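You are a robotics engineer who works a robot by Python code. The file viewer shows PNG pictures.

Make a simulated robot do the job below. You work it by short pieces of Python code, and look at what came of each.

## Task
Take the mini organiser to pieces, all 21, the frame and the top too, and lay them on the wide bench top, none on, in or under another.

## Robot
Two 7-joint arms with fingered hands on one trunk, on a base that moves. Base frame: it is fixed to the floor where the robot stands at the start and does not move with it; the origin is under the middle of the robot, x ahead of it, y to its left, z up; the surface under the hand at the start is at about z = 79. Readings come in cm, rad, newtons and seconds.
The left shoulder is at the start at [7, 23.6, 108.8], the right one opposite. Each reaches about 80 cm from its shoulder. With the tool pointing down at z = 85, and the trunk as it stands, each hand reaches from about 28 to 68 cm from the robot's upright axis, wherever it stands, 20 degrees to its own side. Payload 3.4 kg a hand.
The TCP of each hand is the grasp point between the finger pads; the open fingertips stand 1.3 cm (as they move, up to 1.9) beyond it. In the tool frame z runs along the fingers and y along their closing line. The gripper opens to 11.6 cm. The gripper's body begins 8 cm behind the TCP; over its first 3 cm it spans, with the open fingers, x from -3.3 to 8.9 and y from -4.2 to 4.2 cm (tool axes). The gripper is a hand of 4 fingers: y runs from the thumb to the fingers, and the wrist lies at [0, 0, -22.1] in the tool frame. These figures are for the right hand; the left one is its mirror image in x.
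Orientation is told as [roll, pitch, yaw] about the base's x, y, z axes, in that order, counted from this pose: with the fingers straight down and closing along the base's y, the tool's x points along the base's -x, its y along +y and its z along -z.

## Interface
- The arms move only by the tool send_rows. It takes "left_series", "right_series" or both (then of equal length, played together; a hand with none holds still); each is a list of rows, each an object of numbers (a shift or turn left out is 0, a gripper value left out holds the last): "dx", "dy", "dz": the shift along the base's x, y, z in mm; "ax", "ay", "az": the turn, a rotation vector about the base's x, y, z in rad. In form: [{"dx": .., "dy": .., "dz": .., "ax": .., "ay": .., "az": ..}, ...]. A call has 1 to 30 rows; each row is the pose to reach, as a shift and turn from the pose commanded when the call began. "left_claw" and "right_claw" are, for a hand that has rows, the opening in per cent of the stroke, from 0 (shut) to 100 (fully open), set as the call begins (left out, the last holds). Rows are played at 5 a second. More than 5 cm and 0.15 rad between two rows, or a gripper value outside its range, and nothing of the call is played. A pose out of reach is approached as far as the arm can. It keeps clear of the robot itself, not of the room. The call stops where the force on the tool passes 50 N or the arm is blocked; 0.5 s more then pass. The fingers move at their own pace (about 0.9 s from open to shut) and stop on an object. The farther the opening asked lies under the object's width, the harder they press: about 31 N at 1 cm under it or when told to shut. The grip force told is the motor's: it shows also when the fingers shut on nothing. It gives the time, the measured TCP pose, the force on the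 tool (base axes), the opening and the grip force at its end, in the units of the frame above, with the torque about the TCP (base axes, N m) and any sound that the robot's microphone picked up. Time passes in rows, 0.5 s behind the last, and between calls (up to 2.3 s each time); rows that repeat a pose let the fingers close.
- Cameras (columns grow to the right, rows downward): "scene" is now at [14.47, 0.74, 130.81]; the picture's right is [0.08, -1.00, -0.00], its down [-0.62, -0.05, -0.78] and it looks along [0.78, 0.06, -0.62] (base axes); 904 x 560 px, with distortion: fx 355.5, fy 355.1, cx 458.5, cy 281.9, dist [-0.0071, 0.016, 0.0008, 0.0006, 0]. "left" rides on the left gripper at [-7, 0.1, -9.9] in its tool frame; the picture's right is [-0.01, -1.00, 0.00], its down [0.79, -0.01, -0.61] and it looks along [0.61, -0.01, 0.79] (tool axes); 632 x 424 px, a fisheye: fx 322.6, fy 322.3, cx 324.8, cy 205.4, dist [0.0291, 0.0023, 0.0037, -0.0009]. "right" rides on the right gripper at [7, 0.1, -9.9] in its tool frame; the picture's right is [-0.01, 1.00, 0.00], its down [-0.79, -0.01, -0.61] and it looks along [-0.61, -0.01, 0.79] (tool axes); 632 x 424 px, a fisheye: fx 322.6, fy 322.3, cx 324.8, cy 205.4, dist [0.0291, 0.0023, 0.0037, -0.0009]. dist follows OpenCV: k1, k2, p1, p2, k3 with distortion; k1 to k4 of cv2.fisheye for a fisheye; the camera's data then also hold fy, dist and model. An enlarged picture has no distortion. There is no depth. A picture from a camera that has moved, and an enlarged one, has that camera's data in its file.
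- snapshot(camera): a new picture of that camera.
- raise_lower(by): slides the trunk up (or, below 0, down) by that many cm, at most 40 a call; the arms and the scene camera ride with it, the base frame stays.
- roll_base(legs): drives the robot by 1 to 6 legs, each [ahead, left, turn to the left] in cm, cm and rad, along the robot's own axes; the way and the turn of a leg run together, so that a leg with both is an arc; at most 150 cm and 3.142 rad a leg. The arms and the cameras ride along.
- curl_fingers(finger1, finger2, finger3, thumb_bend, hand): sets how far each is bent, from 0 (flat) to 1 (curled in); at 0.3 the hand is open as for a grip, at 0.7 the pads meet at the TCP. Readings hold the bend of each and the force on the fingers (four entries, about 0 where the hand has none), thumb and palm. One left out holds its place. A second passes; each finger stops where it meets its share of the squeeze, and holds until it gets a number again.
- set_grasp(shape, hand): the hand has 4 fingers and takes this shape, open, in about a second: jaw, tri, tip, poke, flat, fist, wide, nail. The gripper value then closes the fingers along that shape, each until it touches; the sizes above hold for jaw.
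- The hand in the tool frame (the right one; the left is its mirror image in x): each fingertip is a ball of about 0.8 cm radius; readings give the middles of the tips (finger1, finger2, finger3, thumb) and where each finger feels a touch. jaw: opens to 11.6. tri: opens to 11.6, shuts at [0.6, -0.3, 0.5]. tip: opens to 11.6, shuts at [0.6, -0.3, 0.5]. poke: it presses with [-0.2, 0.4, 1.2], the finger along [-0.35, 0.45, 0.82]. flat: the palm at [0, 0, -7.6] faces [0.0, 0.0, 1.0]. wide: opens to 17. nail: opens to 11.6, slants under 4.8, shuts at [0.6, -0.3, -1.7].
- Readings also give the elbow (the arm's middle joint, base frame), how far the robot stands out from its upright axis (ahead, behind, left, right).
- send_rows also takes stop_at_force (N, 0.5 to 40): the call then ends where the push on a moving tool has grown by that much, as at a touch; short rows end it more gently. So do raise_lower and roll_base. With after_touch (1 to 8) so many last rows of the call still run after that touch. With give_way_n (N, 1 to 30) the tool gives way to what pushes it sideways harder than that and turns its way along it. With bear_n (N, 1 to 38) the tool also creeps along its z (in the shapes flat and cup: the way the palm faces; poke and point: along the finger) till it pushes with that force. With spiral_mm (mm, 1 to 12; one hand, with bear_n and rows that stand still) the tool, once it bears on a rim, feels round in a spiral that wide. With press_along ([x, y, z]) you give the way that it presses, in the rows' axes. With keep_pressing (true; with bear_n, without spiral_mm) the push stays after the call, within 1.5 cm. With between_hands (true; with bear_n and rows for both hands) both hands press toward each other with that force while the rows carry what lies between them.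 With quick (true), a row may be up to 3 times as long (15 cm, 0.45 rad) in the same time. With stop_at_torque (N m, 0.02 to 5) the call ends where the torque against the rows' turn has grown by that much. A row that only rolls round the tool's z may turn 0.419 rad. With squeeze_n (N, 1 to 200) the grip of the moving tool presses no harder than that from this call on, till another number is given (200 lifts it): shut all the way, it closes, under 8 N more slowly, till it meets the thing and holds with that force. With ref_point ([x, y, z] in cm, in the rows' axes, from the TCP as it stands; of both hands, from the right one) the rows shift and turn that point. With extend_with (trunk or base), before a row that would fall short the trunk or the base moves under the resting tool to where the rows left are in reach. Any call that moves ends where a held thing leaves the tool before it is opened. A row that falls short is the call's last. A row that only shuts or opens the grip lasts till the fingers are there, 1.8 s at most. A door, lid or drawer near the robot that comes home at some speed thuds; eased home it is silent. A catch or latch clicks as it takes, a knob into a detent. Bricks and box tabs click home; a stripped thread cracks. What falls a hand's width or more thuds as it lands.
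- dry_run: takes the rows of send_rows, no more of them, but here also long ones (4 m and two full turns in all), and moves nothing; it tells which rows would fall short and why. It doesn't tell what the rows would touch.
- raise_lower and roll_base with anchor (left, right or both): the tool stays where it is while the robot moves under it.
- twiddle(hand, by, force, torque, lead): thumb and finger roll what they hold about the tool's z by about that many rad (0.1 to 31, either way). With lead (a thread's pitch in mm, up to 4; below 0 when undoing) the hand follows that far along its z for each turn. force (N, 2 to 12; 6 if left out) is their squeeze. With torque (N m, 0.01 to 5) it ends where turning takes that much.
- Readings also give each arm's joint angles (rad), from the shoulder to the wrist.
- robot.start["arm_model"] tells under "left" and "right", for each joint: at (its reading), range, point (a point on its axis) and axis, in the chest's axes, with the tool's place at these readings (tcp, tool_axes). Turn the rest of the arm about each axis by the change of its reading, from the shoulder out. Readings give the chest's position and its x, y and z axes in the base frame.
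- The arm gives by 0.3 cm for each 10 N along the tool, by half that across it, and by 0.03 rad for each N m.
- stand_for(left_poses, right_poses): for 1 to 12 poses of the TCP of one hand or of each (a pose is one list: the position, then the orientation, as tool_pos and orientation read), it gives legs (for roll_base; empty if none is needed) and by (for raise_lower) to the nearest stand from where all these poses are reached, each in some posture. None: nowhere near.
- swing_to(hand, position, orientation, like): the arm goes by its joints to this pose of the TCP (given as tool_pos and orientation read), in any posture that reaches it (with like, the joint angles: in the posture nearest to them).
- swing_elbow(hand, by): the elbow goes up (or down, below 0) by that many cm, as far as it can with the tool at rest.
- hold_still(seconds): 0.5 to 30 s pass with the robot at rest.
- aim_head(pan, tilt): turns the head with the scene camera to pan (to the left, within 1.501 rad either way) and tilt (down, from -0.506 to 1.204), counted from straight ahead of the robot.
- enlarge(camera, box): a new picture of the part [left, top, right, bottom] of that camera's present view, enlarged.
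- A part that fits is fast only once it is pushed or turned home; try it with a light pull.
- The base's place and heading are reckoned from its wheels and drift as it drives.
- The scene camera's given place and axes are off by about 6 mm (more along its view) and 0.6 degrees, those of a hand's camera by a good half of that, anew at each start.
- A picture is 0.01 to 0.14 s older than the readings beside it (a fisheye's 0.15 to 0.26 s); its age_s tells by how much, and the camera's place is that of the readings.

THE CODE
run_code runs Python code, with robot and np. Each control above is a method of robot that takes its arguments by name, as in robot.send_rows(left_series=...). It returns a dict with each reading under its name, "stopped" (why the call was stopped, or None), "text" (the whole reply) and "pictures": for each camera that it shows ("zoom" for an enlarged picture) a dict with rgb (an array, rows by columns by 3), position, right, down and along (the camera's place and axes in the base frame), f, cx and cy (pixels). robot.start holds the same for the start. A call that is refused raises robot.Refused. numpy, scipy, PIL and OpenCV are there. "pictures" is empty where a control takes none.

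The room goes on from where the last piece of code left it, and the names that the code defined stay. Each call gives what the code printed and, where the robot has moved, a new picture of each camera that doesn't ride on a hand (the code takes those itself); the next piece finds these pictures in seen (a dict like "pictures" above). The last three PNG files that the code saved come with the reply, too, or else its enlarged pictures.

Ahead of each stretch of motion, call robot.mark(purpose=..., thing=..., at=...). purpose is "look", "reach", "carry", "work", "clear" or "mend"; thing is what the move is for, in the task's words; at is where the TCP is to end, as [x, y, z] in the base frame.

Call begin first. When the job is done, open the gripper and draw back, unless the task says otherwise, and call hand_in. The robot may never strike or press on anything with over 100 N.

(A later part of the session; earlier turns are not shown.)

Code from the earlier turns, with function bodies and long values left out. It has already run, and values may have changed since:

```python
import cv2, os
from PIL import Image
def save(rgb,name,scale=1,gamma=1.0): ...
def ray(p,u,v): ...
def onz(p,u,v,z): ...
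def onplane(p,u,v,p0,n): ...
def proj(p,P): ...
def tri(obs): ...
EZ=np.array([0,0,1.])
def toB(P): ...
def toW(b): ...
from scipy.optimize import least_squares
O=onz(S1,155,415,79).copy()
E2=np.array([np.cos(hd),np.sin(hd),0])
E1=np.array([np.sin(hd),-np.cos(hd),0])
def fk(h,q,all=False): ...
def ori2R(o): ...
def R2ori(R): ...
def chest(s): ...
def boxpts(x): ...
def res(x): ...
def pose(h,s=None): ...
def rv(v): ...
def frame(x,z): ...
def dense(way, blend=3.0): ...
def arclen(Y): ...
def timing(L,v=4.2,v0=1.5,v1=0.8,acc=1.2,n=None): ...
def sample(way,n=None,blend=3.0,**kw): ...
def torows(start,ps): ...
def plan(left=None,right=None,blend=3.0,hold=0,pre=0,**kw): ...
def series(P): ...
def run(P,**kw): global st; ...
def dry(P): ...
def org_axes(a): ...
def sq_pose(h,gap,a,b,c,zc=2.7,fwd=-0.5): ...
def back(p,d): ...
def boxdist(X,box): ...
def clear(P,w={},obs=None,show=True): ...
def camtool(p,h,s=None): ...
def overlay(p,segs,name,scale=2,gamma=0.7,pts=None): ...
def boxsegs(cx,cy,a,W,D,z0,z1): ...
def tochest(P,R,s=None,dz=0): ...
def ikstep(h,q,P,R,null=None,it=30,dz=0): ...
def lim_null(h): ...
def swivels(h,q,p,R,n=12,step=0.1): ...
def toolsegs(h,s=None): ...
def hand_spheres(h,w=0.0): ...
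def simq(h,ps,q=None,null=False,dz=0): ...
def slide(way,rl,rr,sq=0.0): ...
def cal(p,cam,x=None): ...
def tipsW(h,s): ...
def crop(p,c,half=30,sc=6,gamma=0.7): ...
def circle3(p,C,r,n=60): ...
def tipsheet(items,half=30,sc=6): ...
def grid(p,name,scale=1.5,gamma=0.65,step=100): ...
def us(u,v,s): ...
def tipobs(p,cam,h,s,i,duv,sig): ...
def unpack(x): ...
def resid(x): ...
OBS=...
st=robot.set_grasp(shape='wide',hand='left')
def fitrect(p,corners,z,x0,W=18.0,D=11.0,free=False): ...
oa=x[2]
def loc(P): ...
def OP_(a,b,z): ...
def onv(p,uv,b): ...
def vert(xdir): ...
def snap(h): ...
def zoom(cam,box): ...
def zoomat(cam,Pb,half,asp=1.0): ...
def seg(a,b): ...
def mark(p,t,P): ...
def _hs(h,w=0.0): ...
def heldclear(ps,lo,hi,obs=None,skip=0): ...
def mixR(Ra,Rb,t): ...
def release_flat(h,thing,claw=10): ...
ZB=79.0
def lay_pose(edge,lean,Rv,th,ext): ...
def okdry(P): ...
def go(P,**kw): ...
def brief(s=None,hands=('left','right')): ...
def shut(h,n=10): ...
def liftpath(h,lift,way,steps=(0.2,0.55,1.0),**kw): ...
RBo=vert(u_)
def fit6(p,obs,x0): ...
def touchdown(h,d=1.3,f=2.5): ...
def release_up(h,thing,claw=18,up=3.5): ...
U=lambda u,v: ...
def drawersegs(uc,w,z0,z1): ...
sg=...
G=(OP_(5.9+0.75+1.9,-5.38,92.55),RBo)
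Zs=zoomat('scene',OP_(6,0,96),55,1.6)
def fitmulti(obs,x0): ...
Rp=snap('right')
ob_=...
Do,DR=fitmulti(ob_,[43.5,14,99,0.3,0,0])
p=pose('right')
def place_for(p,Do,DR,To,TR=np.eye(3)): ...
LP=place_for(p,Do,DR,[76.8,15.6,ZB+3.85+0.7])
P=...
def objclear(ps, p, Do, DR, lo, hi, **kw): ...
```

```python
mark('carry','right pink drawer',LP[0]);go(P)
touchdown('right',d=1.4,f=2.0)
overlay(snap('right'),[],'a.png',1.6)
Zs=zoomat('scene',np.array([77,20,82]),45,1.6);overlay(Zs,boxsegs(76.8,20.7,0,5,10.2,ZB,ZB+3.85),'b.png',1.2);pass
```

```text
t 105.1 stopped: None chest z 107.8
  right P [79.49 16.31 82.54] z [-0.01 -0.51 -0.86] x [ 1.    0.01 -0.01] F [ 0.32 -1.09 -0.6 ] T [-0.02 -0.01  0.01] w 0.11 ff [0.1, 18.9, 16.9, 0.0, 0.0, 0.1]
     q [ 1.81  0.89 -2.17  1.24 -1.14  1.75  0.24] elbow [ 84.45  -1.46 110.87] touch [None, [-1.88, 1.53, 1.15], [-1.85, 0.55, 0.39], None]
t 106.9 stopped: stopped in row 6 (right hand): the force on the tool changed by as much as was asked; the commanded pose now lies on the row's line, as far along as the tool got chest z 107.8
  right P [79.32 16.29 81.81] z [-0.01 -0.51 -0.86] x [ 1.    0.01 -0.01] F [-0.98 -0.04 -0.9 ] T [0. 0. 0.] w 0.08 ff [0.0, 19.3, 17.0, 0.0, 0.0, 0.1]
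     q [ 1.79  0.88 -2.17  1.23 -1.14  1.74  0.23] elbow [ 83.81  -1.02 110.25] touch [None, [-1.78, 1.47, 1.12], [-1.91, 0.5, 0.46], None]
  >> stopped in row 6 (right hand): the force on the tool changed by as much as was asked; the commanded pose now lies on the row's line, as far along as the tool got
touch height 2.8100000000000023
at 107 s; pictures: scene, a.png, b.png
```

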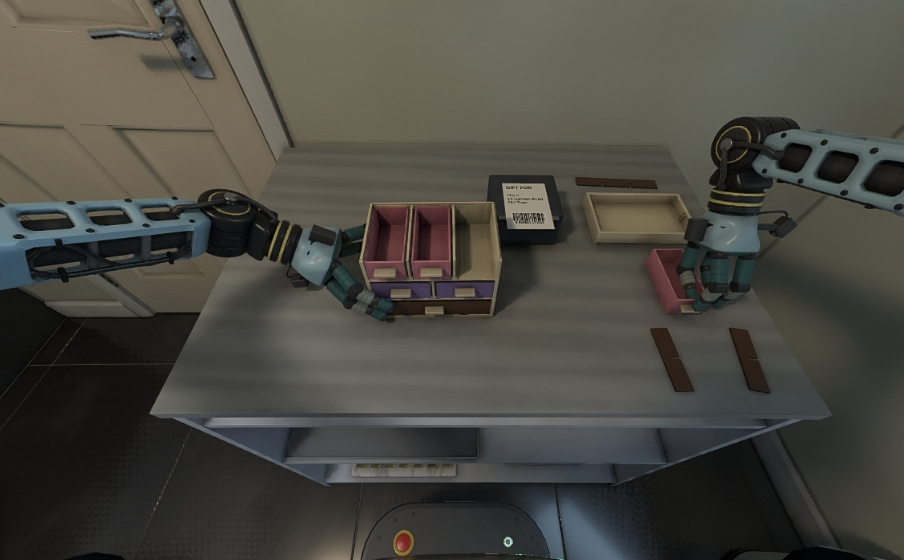

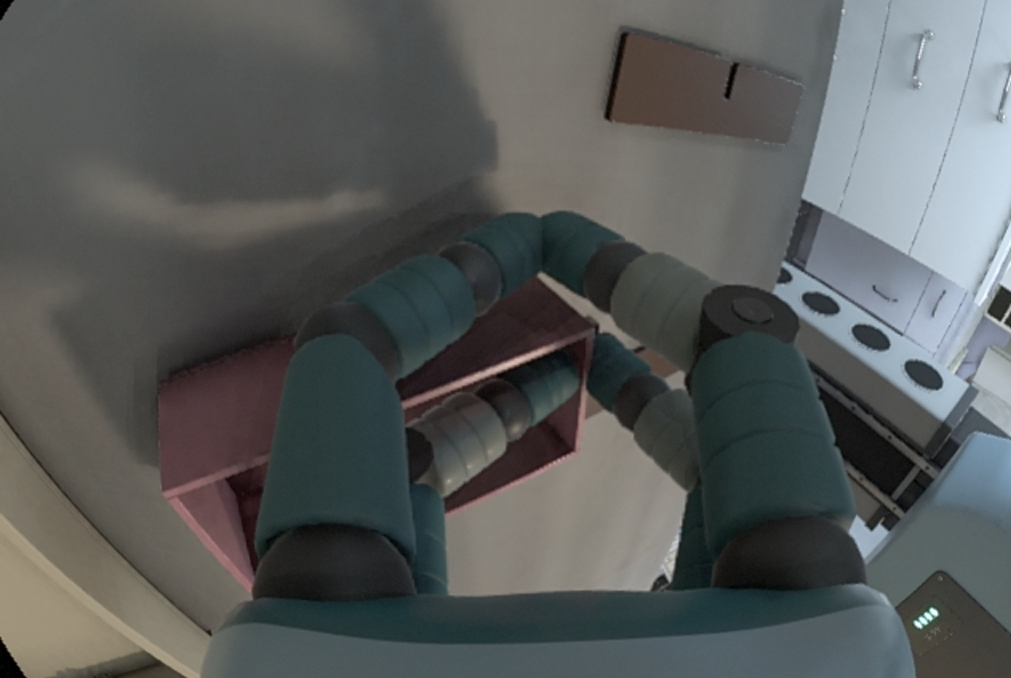

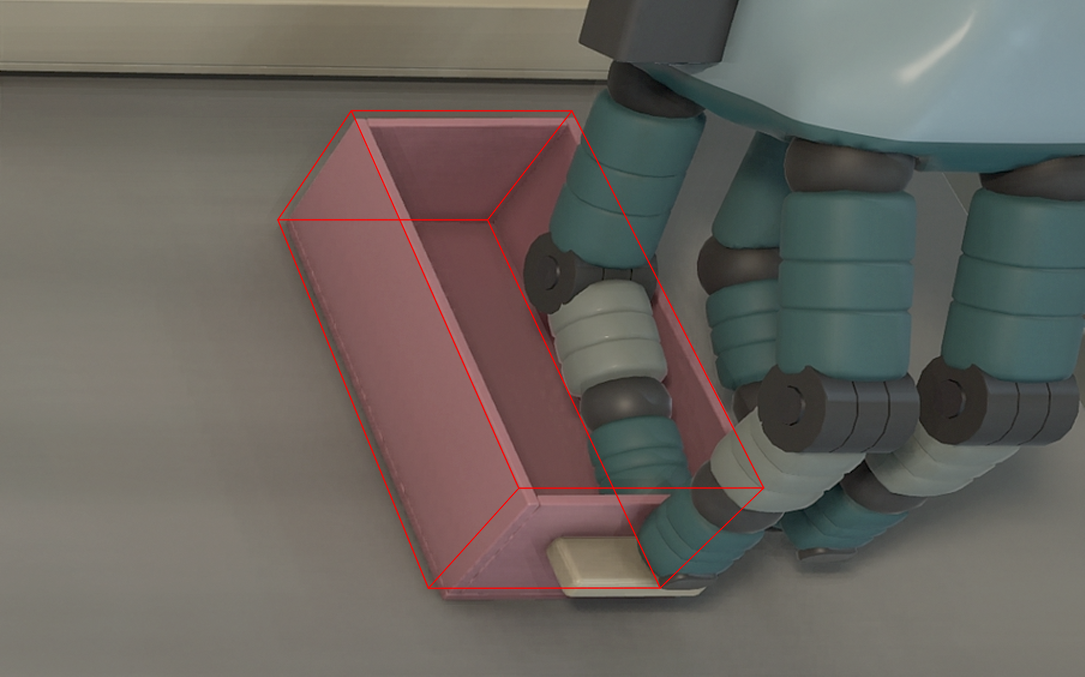

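```python
p=pose('right');mark('clear','right pink drawer',p[0]+np.array([0,0.5,4.5]))
run({'right':[(p[0]+np.array([0,0.5,4.5])*t,p[1]) for t in (0.02,0.2,0.55,1.0)]},right_claw=19)
def topview(name='t.png',z=None,rects=(),sc=14,gamma=0.7,box=None):
    p=snap('scene') if box is None else zoom('scene',box);z=ZB if z is None else z
    xs=np.arange(-2*sc,93*sc)/sc;ys=np.arange(62*sc,-2*sc,-1)/sc;Xg,Yg=np.meshgrid(xs,ys)
    W=O+Xg.reshape(-1,1)*E1+Yg.reshape(-1,1)*E2+z*EZ;uv=proj(p,W).astype(np.float32).reshape(*Xg.shape,2)
    a=cv2.remap(p['rgb'],uv[...,0],uv[...,1],cv2.INTER_CUBIC);a=(np.clip((a/255.)**gamma,0,1)*255).astype(np.uint8)
    f=lambda x,y:(int((x+2)*sc),int((62-y)*sc))
    for x in range(0,91,10): cv2.line(a,f(x,-2),f(x,62),(90,140,255),1);cv2.putText(a,str(x),f(x+0.3,-1.6),0,0.5,(255,255,0),1)
    for y in range(0,61,10): cv2.line(a,f(-2,y),f(93,y),(90,140,255),1);cv2.putText(a,str(y),f(-1.9,y+0.3),0,0.5,(255,255,0),1)
    for x0,x1,y0,y1 in rects: cv2.rectangle(a,f(x0,y0),f(x1,y1),(255,0,0),1)
    Image.fromarray(a).save(name)
topview()
Zs=zoomat('scene',OP_(0,0,90),62,1.6);overlay(Zs,drawersegs(0,5,88.85,92.7)+drawersegs(-5.9,5,88.85,92.7),'b.png',1.5);pass
```

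```text
t 108.9 stopped: None chest z 107.8
  right P [79.49 16.73 86.34] z [-0.01 -0.51 -0.86] x [ 1.    0.01 -0.01] F [ 1.15  0.19 -0.2 ] T [ 0.03 -0.01 -0.01] w 2.18 ff [0.0, 0.0, 0.0, 0.0, 0.0, 0.0]
     q [ 1.87  0.89 -2.14  1.23 -1.14  1.84  0.24] elbow [ 84.6   -1.77 112.11] touch None
at 109 s; pictures: scene, t.png, b.png
```

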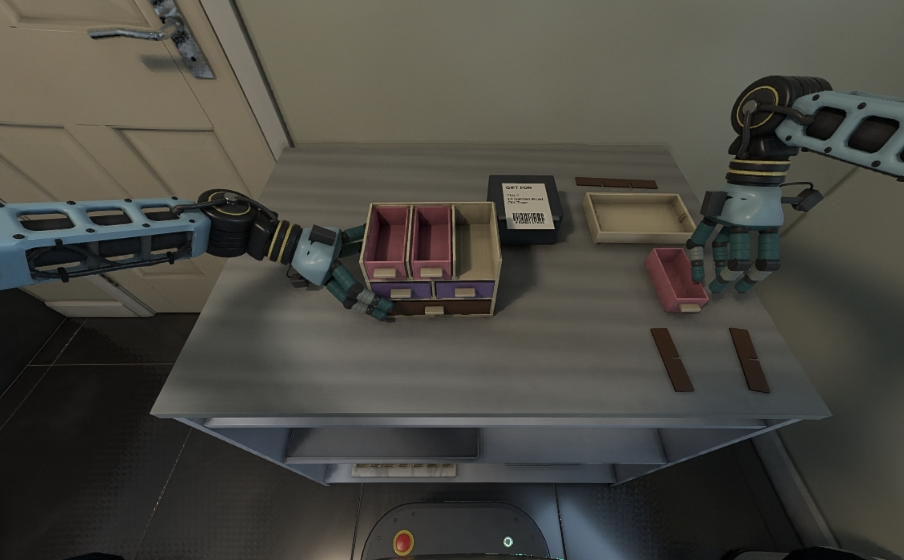

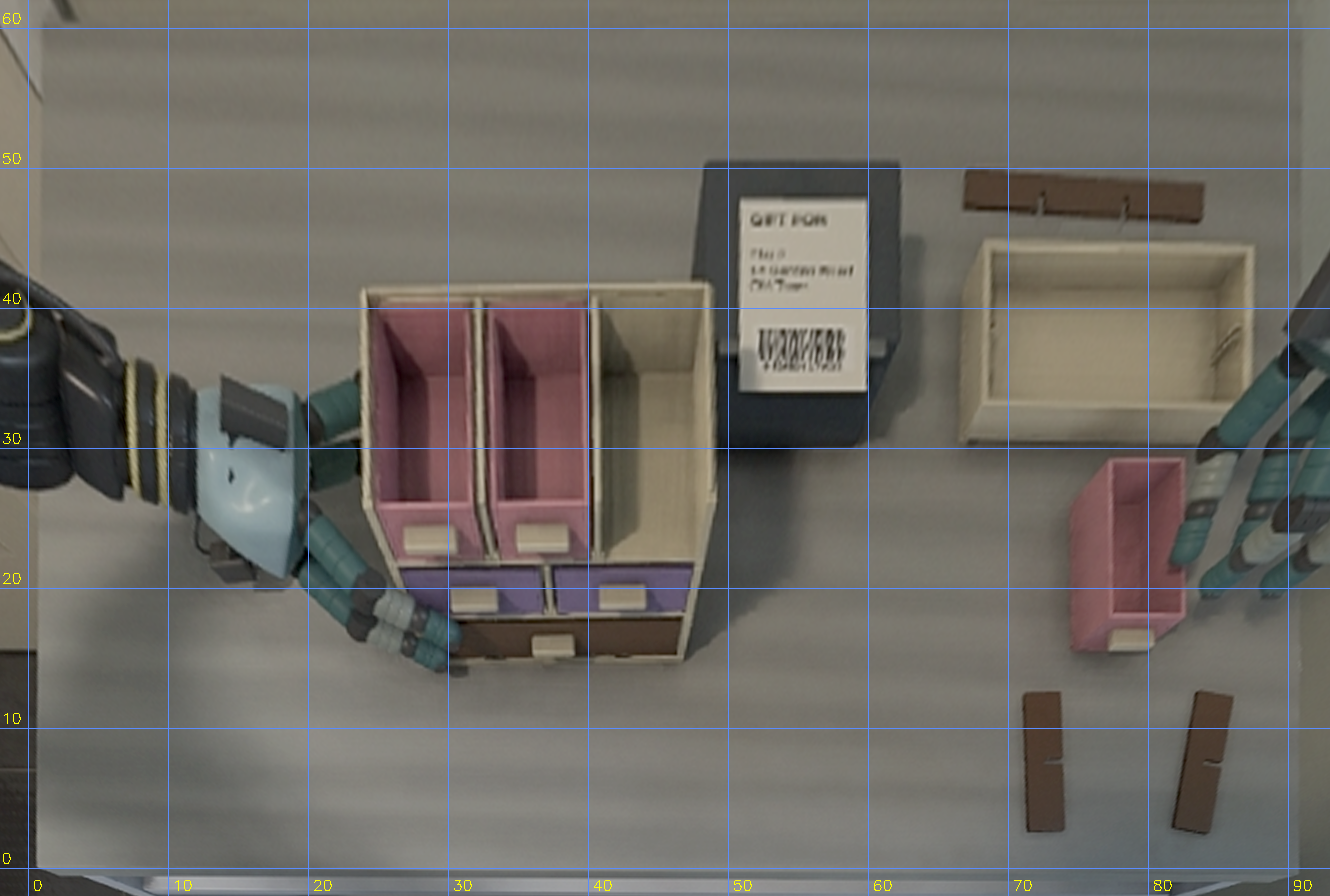

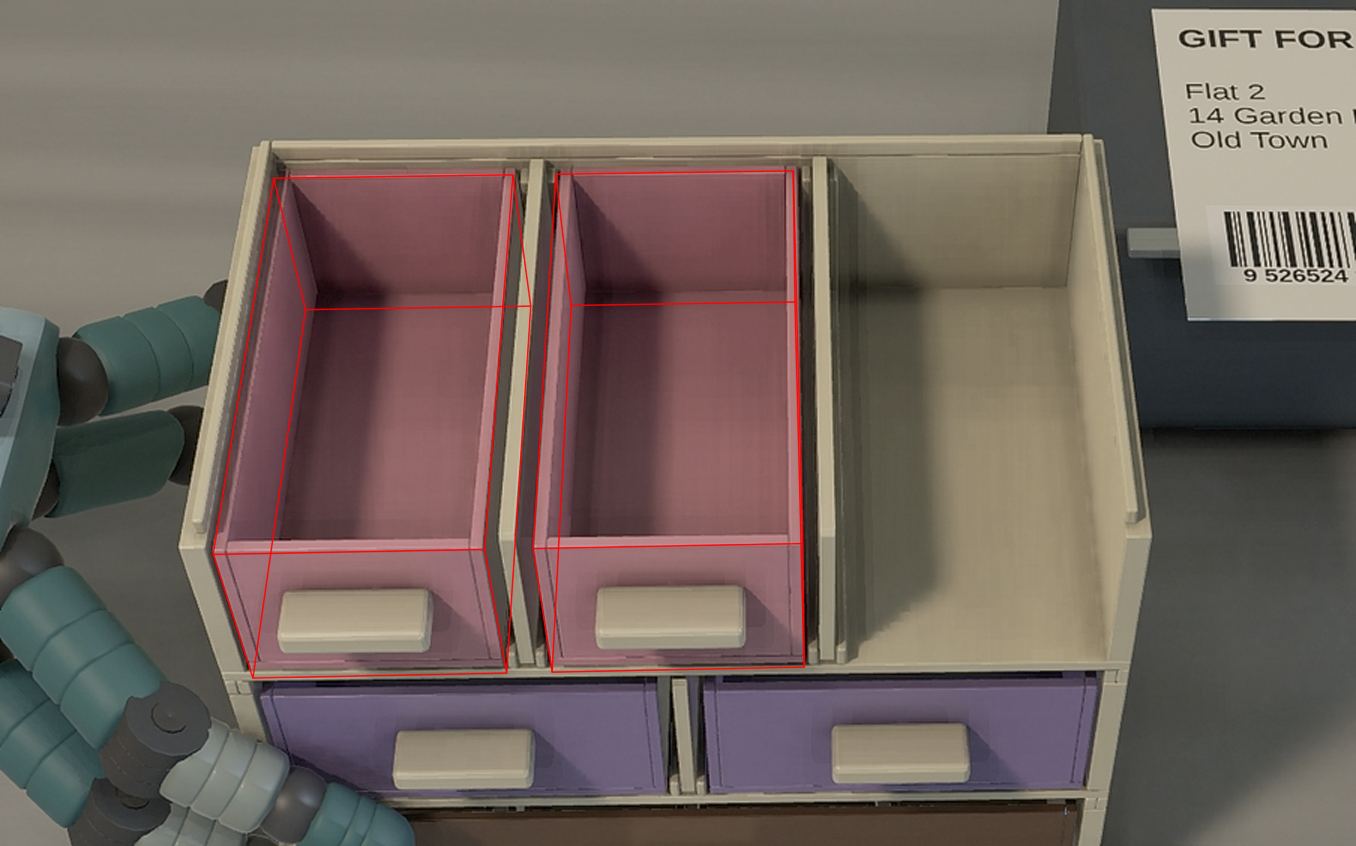

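```python
G=(OP_(0.75+1.9,-5.36,92.85),RBo);p=pose('right')
OBS['pink1']=(76.9,20.2,0,5,11.4,ZB,82.8)
P=plan(right=[(np.array([68,16,95]),mixR(p[1],RBo,0.6)),(np.array([50,15,99]),RBo),(G[0]+EZ*6,RBo),G],blend=2.5,v1=0.4,acc=0.8)
clear({'right':P['right'][:-4]},{'right':2.2});print(np.array([q[0] for q in P['right'][-6:]]))
mark('reach','middle pink drawer',G[0]);go(P,right_claw=18)
print(pose('right')[0]-G[0])
shut('right',20);print(st['right_fingertips'])
overlay(snap('right'),[],'a.png',1.6);pass
```

```text
clear {'right:org': (3.29, 11), 'right:pink1': (2.28, 0), 'hands': (13.5, 11)}
[[43.31 14.81 98.9 ]
 [40.96 14.75 98.14]
 [40.4  14.73 96.2 ]
 [40.4  14.73 94.6 ]
 [40.4  14.73 93.49]
 [40.4  14.73 92.85]]
t 113.2 stopped: None chest z 107.81
  right P [40.25 14.78 92.75] z [-0.   -0.01 -1.  ] x [ 1.    0.02 -0.  ] F [0.  0.  0.2] T [-0.03  0.03  0.03] w 2.16 ff [0.1, 0.0, 0.1, 0.0, 0.0, 0.0]
     q [ 2.06  0.24 -1.89  1.66 -1.1   1.36  1.27] elbow [ 68.51   4.04 120.13] touch None
[-0.15  0.05 -0.1 ]
t 114.6 stopped: None chest z 107.8
  right P [40.24 14.67 92.77] z [-0.   -0.01 -1.  ] x [ 1.    0.03 -0.  ] F [ 0.02 -2.69  0.5 ] T [-0.21  0.03  0.  ] w 0.0 ff [0.0, 20.0, 15.5, 0.2, 0.1, 0.0]
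     q [ 2.06  0.24 -1.88  1.66 -1.09  1.36  1.26] elbow [ 68.6    3.69 119.98] touch [None, [-1.68, 1.21, 1.49], [-1.98, -0.08, 0.41], None]
[[1.95, 0.45, 0.35], [-1.87, 1.21, 0.47], [-1.82, -0.64, 0.44], [1.92, -0.43, 0.31]]
at 115 s; pictures: scene, a.png
```

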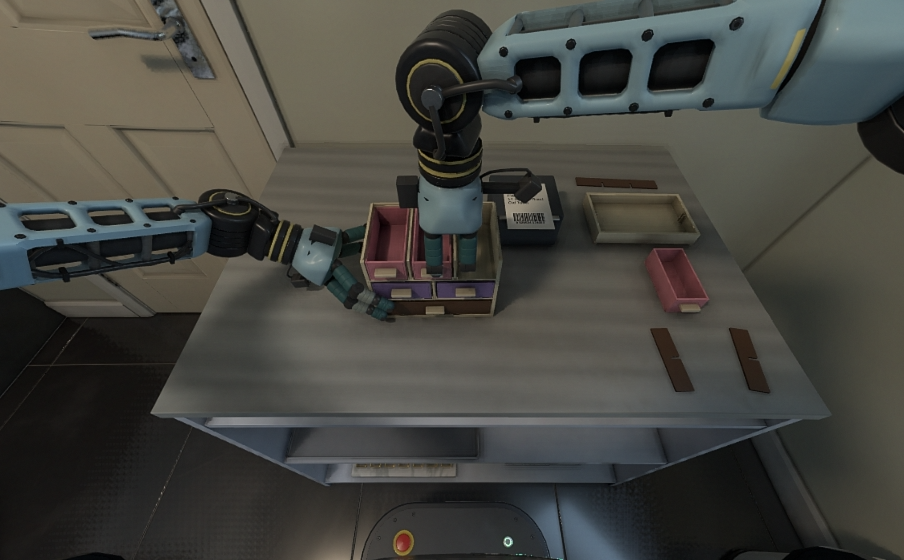

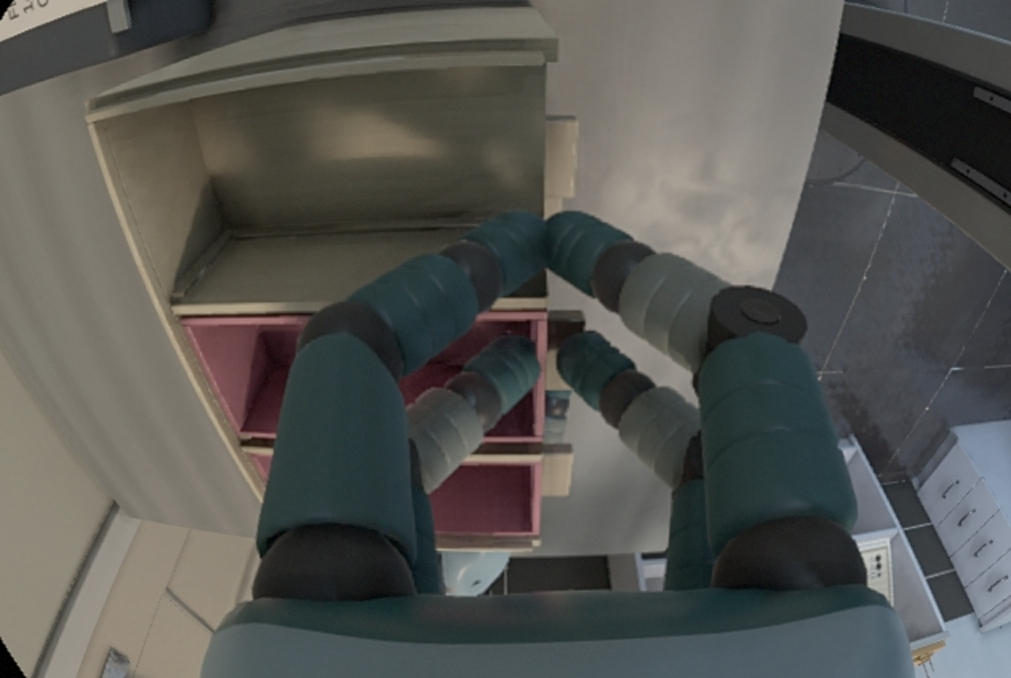

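```python
p=pose('right');mark('carry','middle pink drawer',p[0]+EZ*6)
run({'right':[(p[0]+EZ*t,p[1]) for t in (0.3,0.8,1.6,2.7,4.0,5.2,6.2)]});print(st['right_fingertips'])
Rp=snap('right');overlay(Rp,[],'a.png',1.6)
Zs=zoomat('scene',OP_(2,0,97),60,1.6);overlay(Zs,[],'b.png',1.5);pass
```

```text
t 116.5 stopped: None chest z 107.81
  right P [40.22 14.74 99.02] z [-0.   -0.01 -1.  ] x [ 1.    0.03 -0.  ] F [-0.03 -0.63 -0.6 ] T [-0.03 -0.02  0.  ] w 0.0 ff [0.1, 21.1, 18.0, 0.1, 0.0, 0.0]
     q [ 2.14  0.24 -1.8   1.58 -1.02  1.49  1.23] elbow [ 68.49   2.86 122.  ] touch [None, [-1.78, 0.71, 0.5], [-1.86, 0.25, 0.37], None]
[[1.95, 0.45, 0.35], [-1.91, 0.99, 0.54], [-1.87, -0.18, 0.08], [1.88, -0.4, 0.23]]
at 117 s; pictures: scene, a.png, b.png
```

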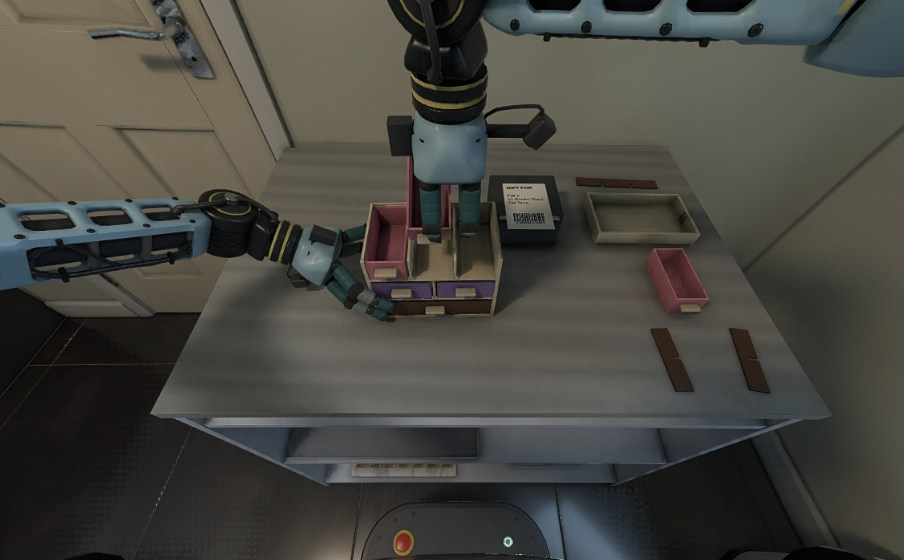

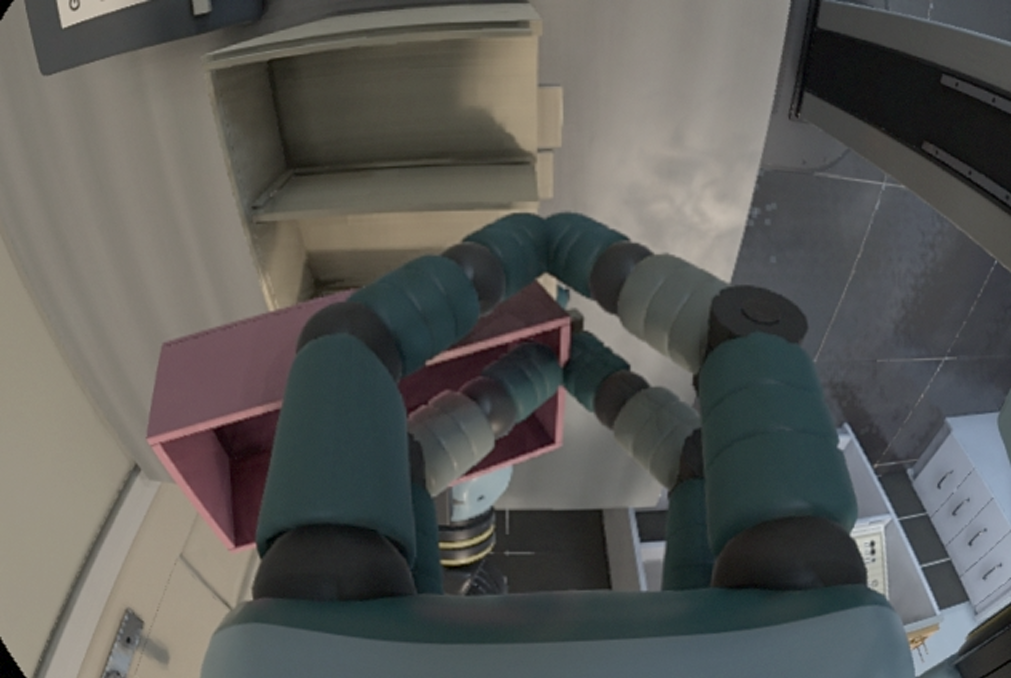

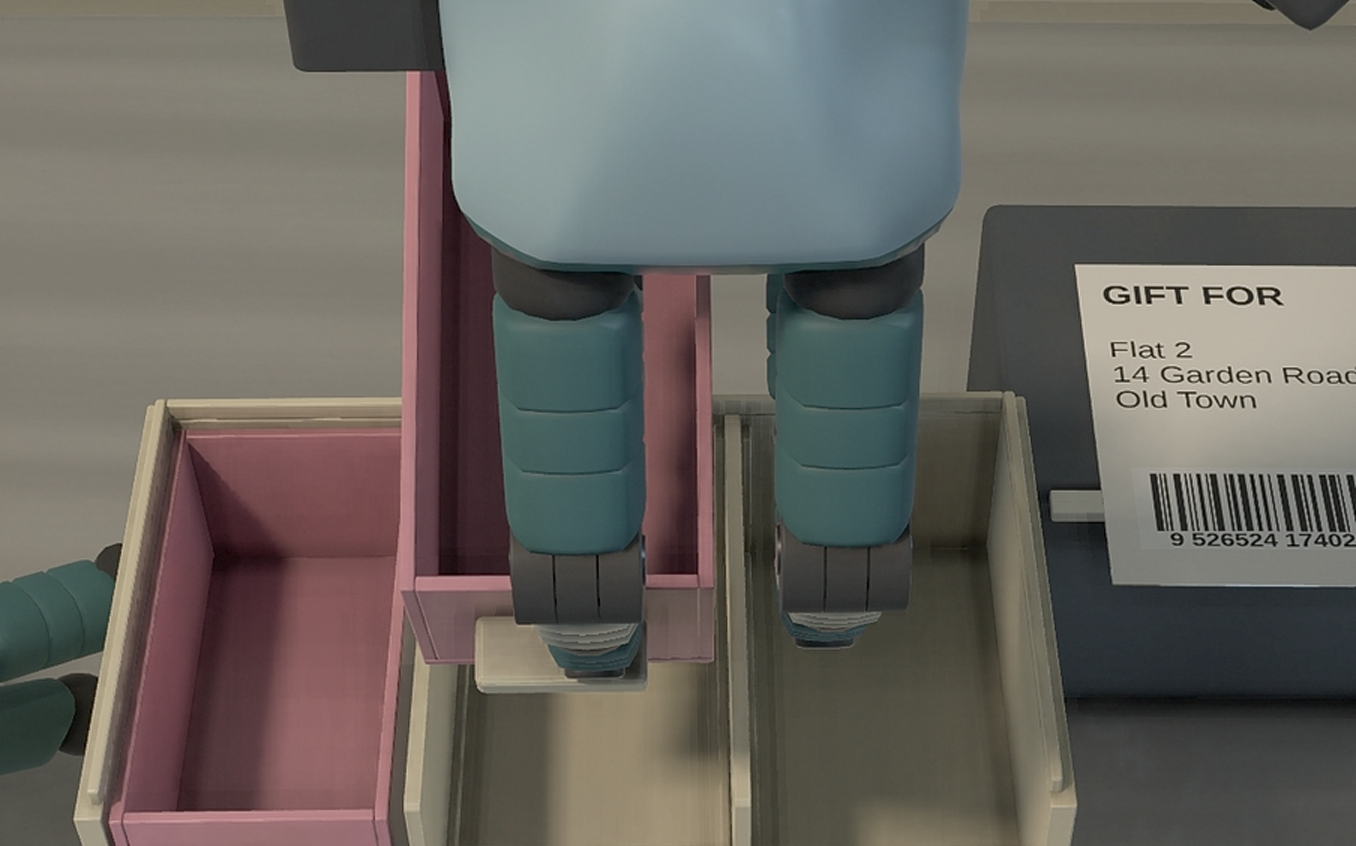

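```python
ob_=[(Rp,(2.5,0,0),us(570,319,1.6),1),(Rp,(2.5,10.2,0),us(147,440,1.6),1),(Rp,(2.5,10.2,-3.78),us(163,346,1.6),1),(Rp,(-2.5,0,0),us(561,447,1.6),1),(Rp,(-2.5,10.2,0),us(230,550,1.6),1),
     (Zs,(-2.5,0,0),us(401,590,1.5),0.5),(Zs,(2.5,0,0),us(713,587,1.5),0.5),(Zs,(-2.5,0,-3.78),us(425,663,1.5),0.5),(Zs,(2.5,0,-3.78),us(713,661,1.5),0.5)]
Do,DR=fitmulti(ob_,[37.5,14,99,0.3,0,0])
p=pose('right')
LP=place_for(p,Do,DR,[84.7,15.6,ZB+3.78+0.55]);print(LP)
P=plan(right=[(p[0]+np.array([5,0,1]),p[1]),(np.array([60,15.5,98]),mixR(p[1],LP[1],0.3)),(LP[0]+np.array([-2,0,8.5]),LP[1]),(LP[0]+EZ*3,LP[1]),LP],blend=3,v=3.8,v1=0.6,v0=1.0,acc=0.8)
clear(P);c=objclear(P['right'],p,Do,DR,(-2.5,-1.2,-3.8),(2.5,10.2,0))
assert min(v[0] for k,v in c.items() if k!='bench')>1.2
mark('carry','middle pink drawer',LP[0]);go(P)
touchdown('right',d=1.3,f=2.0)
if st['stopped']:
    p=pose('right');mark('clear','middle pink drawer',p[0]+np.array([0,0.5,4.5]))
    run({'right':[(p[0]+np.array([0,0.5,4.5])*t,p[1]) for t in (0.02,0.2,0.55,1.0)]},right_claw=18)
Zs=zoomat('scene',OP_(0,0,90),62,1.6);overlay(Zs,drawersegs(-5.9,5,88.85,92.7),'b.png',1.2);pass
```

```text
fit [37.74 14.16 98.98] [24.64 -0.28  0.65] res [-0.7 -0.9  1.3 -0.2  0.5 -3.7 -1.5  0.2  2.9  3.1 -1.1 -1.3 -0.2 -1.3  0.6 -0.3  0.5 -0.7]
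(array([87.18, 16.12, 83.12]), array([[ 1.  ,  0.02, -0.01],
       [ 0.01, -0.91, -0.42],
       [-0.02,  0.42, -0.91]]))
clear {'right:bench': (2.22, 18), 'right:org': (4.42, 0), 'right:pink1': (4.99, 18), 'hands': (14.7, 0)}
held clear {'bench': (0.53, 18.0), 'org': (1.73, 3.5), 'top': (4.2, 16.0), 'pink1': (2.43, 15.0)}
t 121.4 stopped: None chest z 107.77
  right P [87.19 16.22 83.05] z [-0.01 -0.42 -0.91] x [ 1.    0.01 -0.01] F [ 0.28 -0.65 -0.8 ] T [-0.01 -0.04  0.03] w 0.0 ff [0.1, 20.0, 18.2, 0.0, 0.0, 0.1]
     q [ 1.84  1.03 -2.16  1.18 -1.26  1.73  0.05] elbow [ 86.94  -4.39 110.67] touch [None, [-1.76, 0.56, 0.38], [-1.87, 0.27, 0.25], None]
t 123.1 stopped: stopped in row 6 (right hand): the force on the tool changed by as much as was asked; the commanded pose now lies on the row's line, as far along as the tool got chest z 107.77
  right P [87.32 16.33 82.36] z [-0.01 -0.42 -0.91] x [ 1.    0.01 -0.01] F [-0.78  0.74  0.9 ] T [ 0.01 -0.01 -0.02] w 0.0 ff [0.0, 21.0, 18.8, 0.0, 0.0, 0.0]
     q [ 1.82  1.02 -2.16  1.17 -1.26  1.72  0.05] elbow [ 87.17  -4.2  110.7 ] touch [None, [-1.82, 0.59, 0.37], [-1.9, 0.32, 0.37], None]
  >> stopped in row 6 (right hand): the force on the tool changed by as much as was asked; the commanded pose now lies on the row's line, as far along as the tool got
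touch height 3.3599999999999994
t 125.2 stopped: None chest z 107.77
  right P [87.17 16.61 86.75] z [-0.01 -0.42 -0.91] x [ 1.    0.01 -0.02] F [ 0.76 -0.51 -0.3 ] T [-0.03 -0.01  0.  ] w 2.07 ff [0.0, 0.0, 0.1, 0.1, 0.0, 0.1]
     q [ 1.9   1.02 -2.13  1.16 -1.26  1.82  0.06] elbow [ 86.71  -4.76 111.48] touch None
at 125 s; pictures: scene, b.png
```

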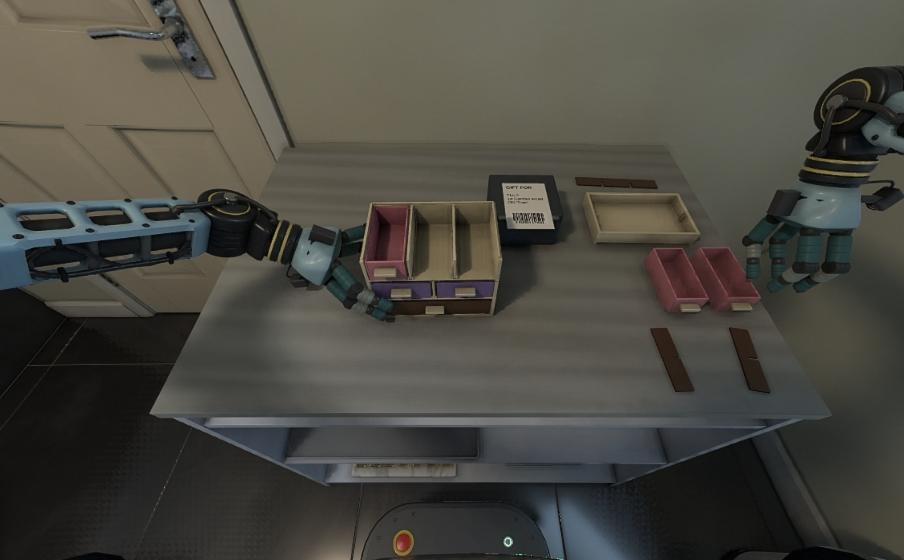

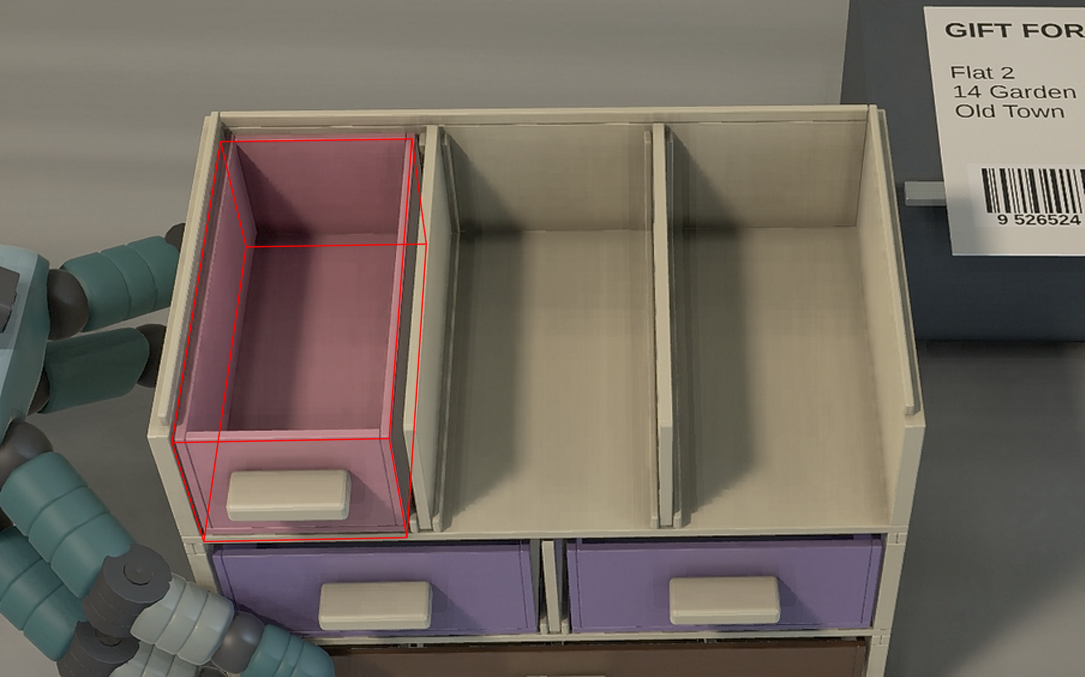

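```python
OBS['pink2']=(84.8,20.2,0,5,11.4,ZB,82.8)
G=(OP_(-5.88+0.8+1.9,-5.33,92.8),RBo);p=pose('right')
P=plan(right=[(np.array([72,16,95]),mixR(p[1],RBo,0.6)),(np.array([48,15,99]),RBo),(G[0]+EZ*6,RBo),G],blend=2.5,v1=0.4,acc=0.8)
clear({'right':P['right'][:-4]},{'right':2.2});clear({'right':P['right'][-1:]},{'right':2.2})
mark('reach','left pink drawer',G[0]);go(P,right_claw=18)
print(pose('right')[0]-G[0])
shut('right',20);print(st['right_fingertips'])
assert st['right_finger forces'][1]>8 and st['right_finger forces'][2]>8
p=pose('right');mark('carry','left pink drawer',p[0]+EZ*6)
run({'right':[(p[0]+EZ*t,p[1]) for t in (0.3,0.8,1.6,2.7,4.0,5.2,6.2)]});print(st['right_fingertips'])
Rp=snap('right');overlay(Rp,[],'a.png',1.6)
Zs=zoomat('scene',OP_(-2,0,97),60,1.6);overlay(Zs,[],'b.png',1.5);pass
```

```text
clear {'right:org': (3.25, 14), 'right:pink1': (4.32, 1), 'right:pink2': (2.55, 0), 'hands': (8.9, 14)}
clear {'right:org': (-2.05, 0), 'hands': (5.5, 0)}
t 130.0 stopped: None chest z 107.89
  right P [34.62 14.64 92.91] z [ 0.   -0.01 -1.  ] x [1.   0.02 0.  ] F [-0.39 -0.17  0.5 ] T [ 0.02  0.   -0.01] w 2.07 ff [0.0, 0.0, 0.0, 0.1, 0.0, 0.0]
     q [ 2.03  0.05 -1.85  1.48 -1.08  1.39  1.29] elbow [ 63.15   4.63 119.28] touch None
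[0.04 0.02 0.11]
t 131.4 stopped: None chest z 107.89
  right P [34.66 14.66 92.83] z [ 0.01 -0.01 -1.  ] x [1.   0.02 0.  ] F [ 0.42 -1.67 -0.6 ] T [-0.22  0.02  0.02] w 0.0 ff [0.0, 17.1, 14.8, 0.0, 0.1, 0.0]
     q [ 2.03  0.05 -1.85  1.47 -1.07  1.39  1.29] elbow [ 63.15   4.63 119.28] touch [None, [-1.88, 1.28, 1.4], [-1.85, -0.22, 0.36], None]
[[1.88, 0.6, 0.45], [-1.87, 1.2, 0.48], [-1.93, -0.73, 0.41], [1.89, -0.41, 0.27]]
t 133.5 stopped: None chest z 107.89
  right P [34.62 14.8  98.95] z [ 0. -0. -1.] x [1.   0.02 0.  ] F [ 0.2  -1.69 -0.4 ] T [-0.02  0.03  0.02] w 0.0 ff [0.0, 20.2, 18.4, 0.1, 0.1, 0.1]
     q [ 2.11  0.04 -1.77  1.39 -1.01  1.52  1.26] elbow [ 63.3    3.31 121.12] touch [None, [-1.82, 0.56, 0.53], [-1.92, 0.3, 0.29], None]
[[1.88, 0.6, 0.45], [-1.93, 1.08, 0.46], [-1.81, -0.12, 0.21], [1.89, -0.41, 0.27]]
at 133 s; pictures: scene, a.png, b.png
```

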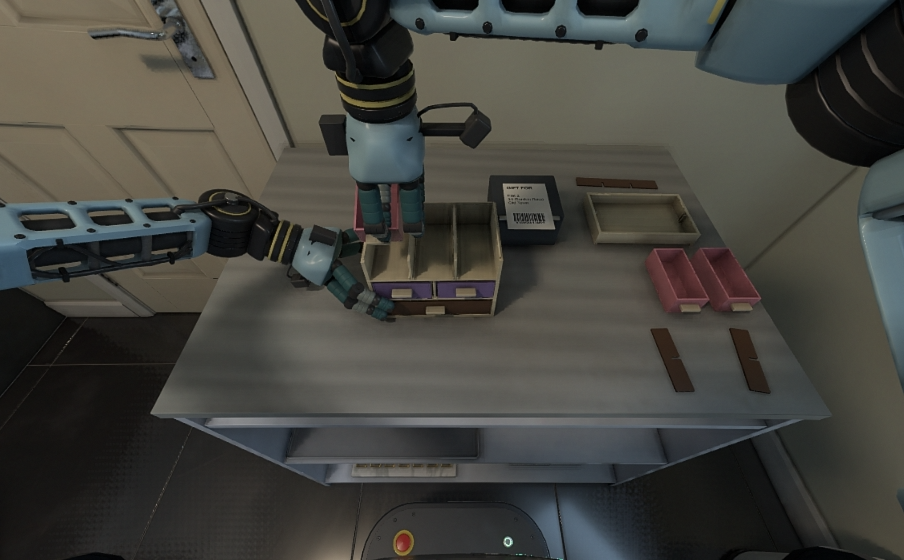

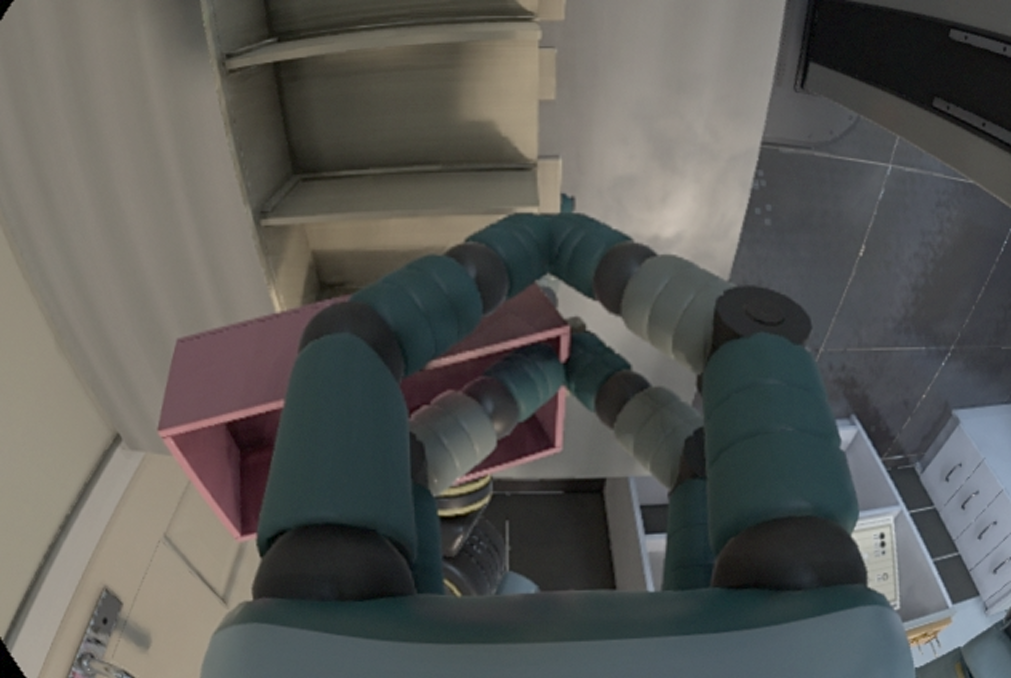

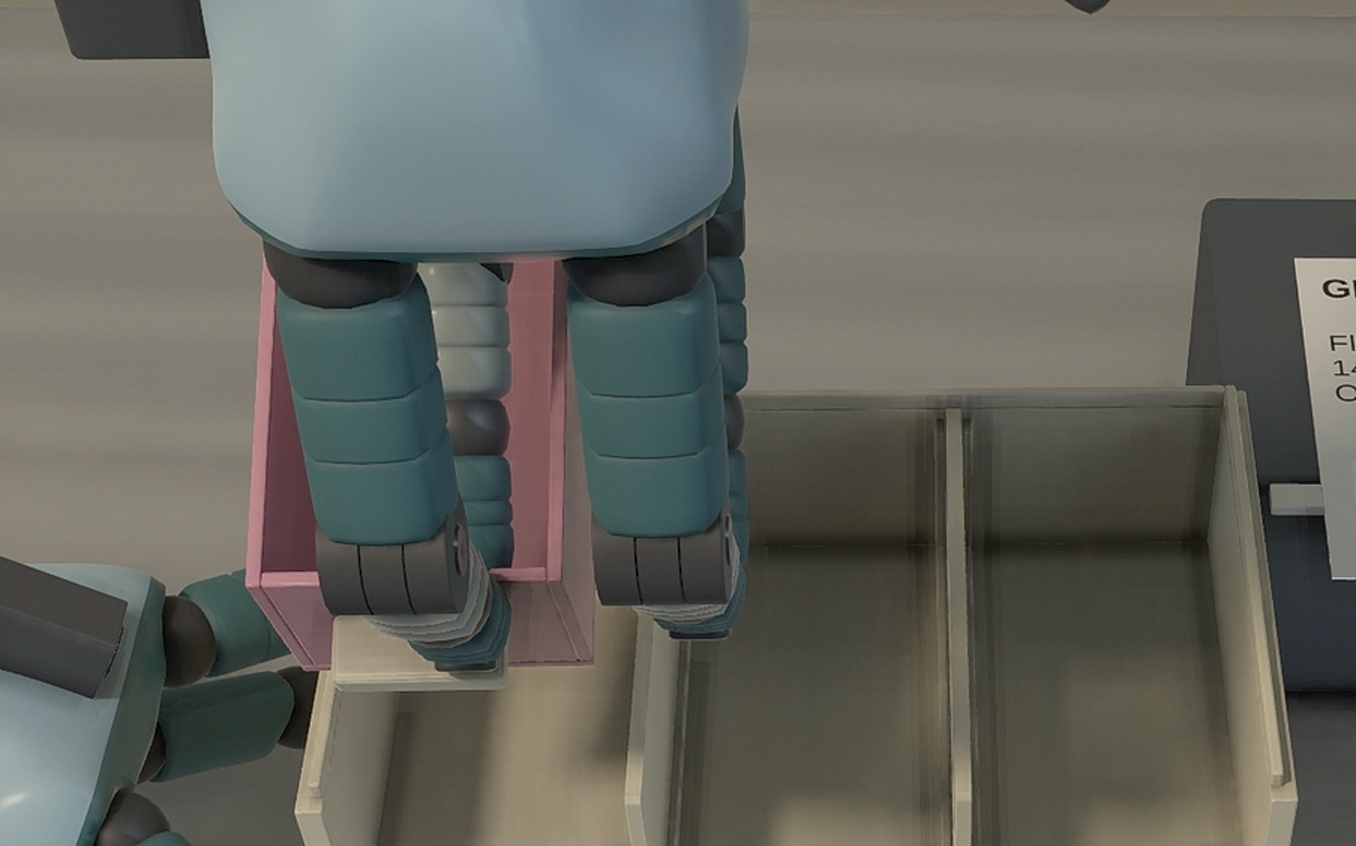

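```python
ob_=[(Rp,(2.5,0,0),us(570,325,1.6),1),(Rp,(2.5,10.2,0),us(159,432,1.6),1),(Rp,(2.5,10.2,-3.78),us(177,340,1.6),1),(Rp,(-2.5,0,0),us(562,451,1.6),1),(Rp,(-2.5,10.2,0),us(238,541,1.6),1),
     (Zs,(-2.5,0,0),us(246,587,1.5),0.5),(Zs,(2.5,0,0),us(561,580,1.5),0.5),(Zs,(-2.5,0,-3.78),us(303,670,1.5),0.5),(Zs,(2.5,0,-3.78),us(594,664,1.5),0.5)]
Do,DR=fitmulti(ob_,[32,14,99,0.3,0,0])
p=pose('right')
LP=place_for(p,Do,DR,[67.5,15.8,ZB+3.78+0.55]);print(LP)
P=plan(right=[(p[0]+np.array([5,0,1.3]),p[1]),(np.array([56,15.5,99.5]),mixR(p[1],LP[1],0.3)),(LP[0]+np.array([-1,0,8.5]),LP[1]),(LP[0]+EZ*3,LP[1]),LP],blend=3,v=3.8,v1=0.6,v0=1.0,acc=0.8)
clear(P,{'right':0});clear({'right':P['right'][-1:]},{'right':2.1});c=objclear(P['right'],p,Do,DR,(-2.5,-1.2,-3.8),(2.5,10.2,0))
assert min(v[0] for k,v in c.items() if k!='bench')>1.2
mark('carry','left pink drawer',LP[0]);go(P)
touchdown('right',d=1.3,f=2.0)
if st['stopped']:
    p=pose('right');mark('clear','left pink drawer',p[0]+np.array([0,0.5,4.5]))
    run({'right':[(p[0]+np.array([0,0.5,4.5])*t,p[1]) for t in (0.02,0.2,0.55,1.0)]},right_claw=18)
sg=[seg((s*2.95,-5.45,92.85),(s*2.95,4.9,92.85)) for s in (-1,1)]
Zs=zoomat('scene',OP_(0,0,90),62,1.6);overlay(Zs,sg,'b.png',1.5);pass
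```

```text
fit [31.82 14.1  98.95] [22.31 -0.58  0.81] res [-0.3 -0.4  1.2 -0.2  1.  -2.3 -1.2 -0.4  1.9  2.2 -0.5 -1.3 -0.2 -0.5  0.9 -1.   0.3 -0.4]
(array([70.3 , 16.41, 83.04]), array([[ 1.  ,  0.01, -0.01],
       [ 0.  , -0.92, -0.38],
       [-0.01,  0.38, -0.92]]))
clear {'right:bench': (2.18, 15), 'right:org': (4.44, 0), 'right:pink1': (1.34, 15), 'hands': (10.5, 0)}
clear {'right:bench': (1.78, 0), 'right:pink1': (1.32, 0), 'hands': (33.0, 0)}
held clear {'bench': (0.53, 15.0), 'label': (4.57, 9.5), 'org': (1.9, 0.0), 'top': (4.0, 13.0), 'pink1': (4.4, 14.0)}
t 137.6 stopped: None chest z 107.86
  right P [70.28 16.27 83.09] z [-0.01 -0.38 -0.92] x [ 1.    0.01 -0.01] F [ 0.54 -0.54 -0.2 ] T [-0.02 -0.08  0.01] w 0.0 ff [0.0, 19.8, 18.5, 0.0, 0.0, 0.0]
     q [ 1.84  0.89 -2.07  1.54 -1.17  1.62  0.55] elbow [ 84.38  -1.74 111.44] touch [None, [-1.81, 0.63, 0.4], [-1.96, 0.27, 0.3], None]
t 139.2 stopped: stopped in row 6 (right hand): the force on the tool changed by as much as was asked; the commanded pose now lies on the row's line, as far along as the tool got chest z 107.85
  right P [70.32 16.32 82.54] z [-0.01 -0.38 -0.92] x [ 1.    0.01 -0.01] F [ 0.89 -0.46  0.1 ] T [0.01 0.03 0.03] w 0.0 ff [0.0, 19.6, 18.8, 0.0, 0.1, 0.0]
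     q [ 1.82  0.89 -2.07  1.54 -1.18  1.6   0.55] elbow [ 84.4   -1.6  111.37] touch [None, [-1.83, 0.6, 0.4], [-1.94, 0.34, 0.23], None]
  >> stopped in row 6 (right hand): the force on the tool changed by as much as was asked; the commanded pose now lies on the row's line, as far along as the tool got
touch height 3.5400000000000063
t 141.2 stopped: None chest z 107.86
  right P [70.39 16.75 86.98] z [-0.01 -0.38 -0.92] x [ 1.    0.01 -0.01] F [-1.12  0.44  0.1 ] T [ 0.   -0.04 -0.01] w 2.06 ff [0.0, 0.0, 0.0, 0.0, 0.1, 0.1]
     q [ 1.89  0.89 -2.02  1.52 -1.14  1.71  0.55] elbow [ 84.39  -1.78 112.68] touch None
at 141 s; pictures: scene, b.png
```

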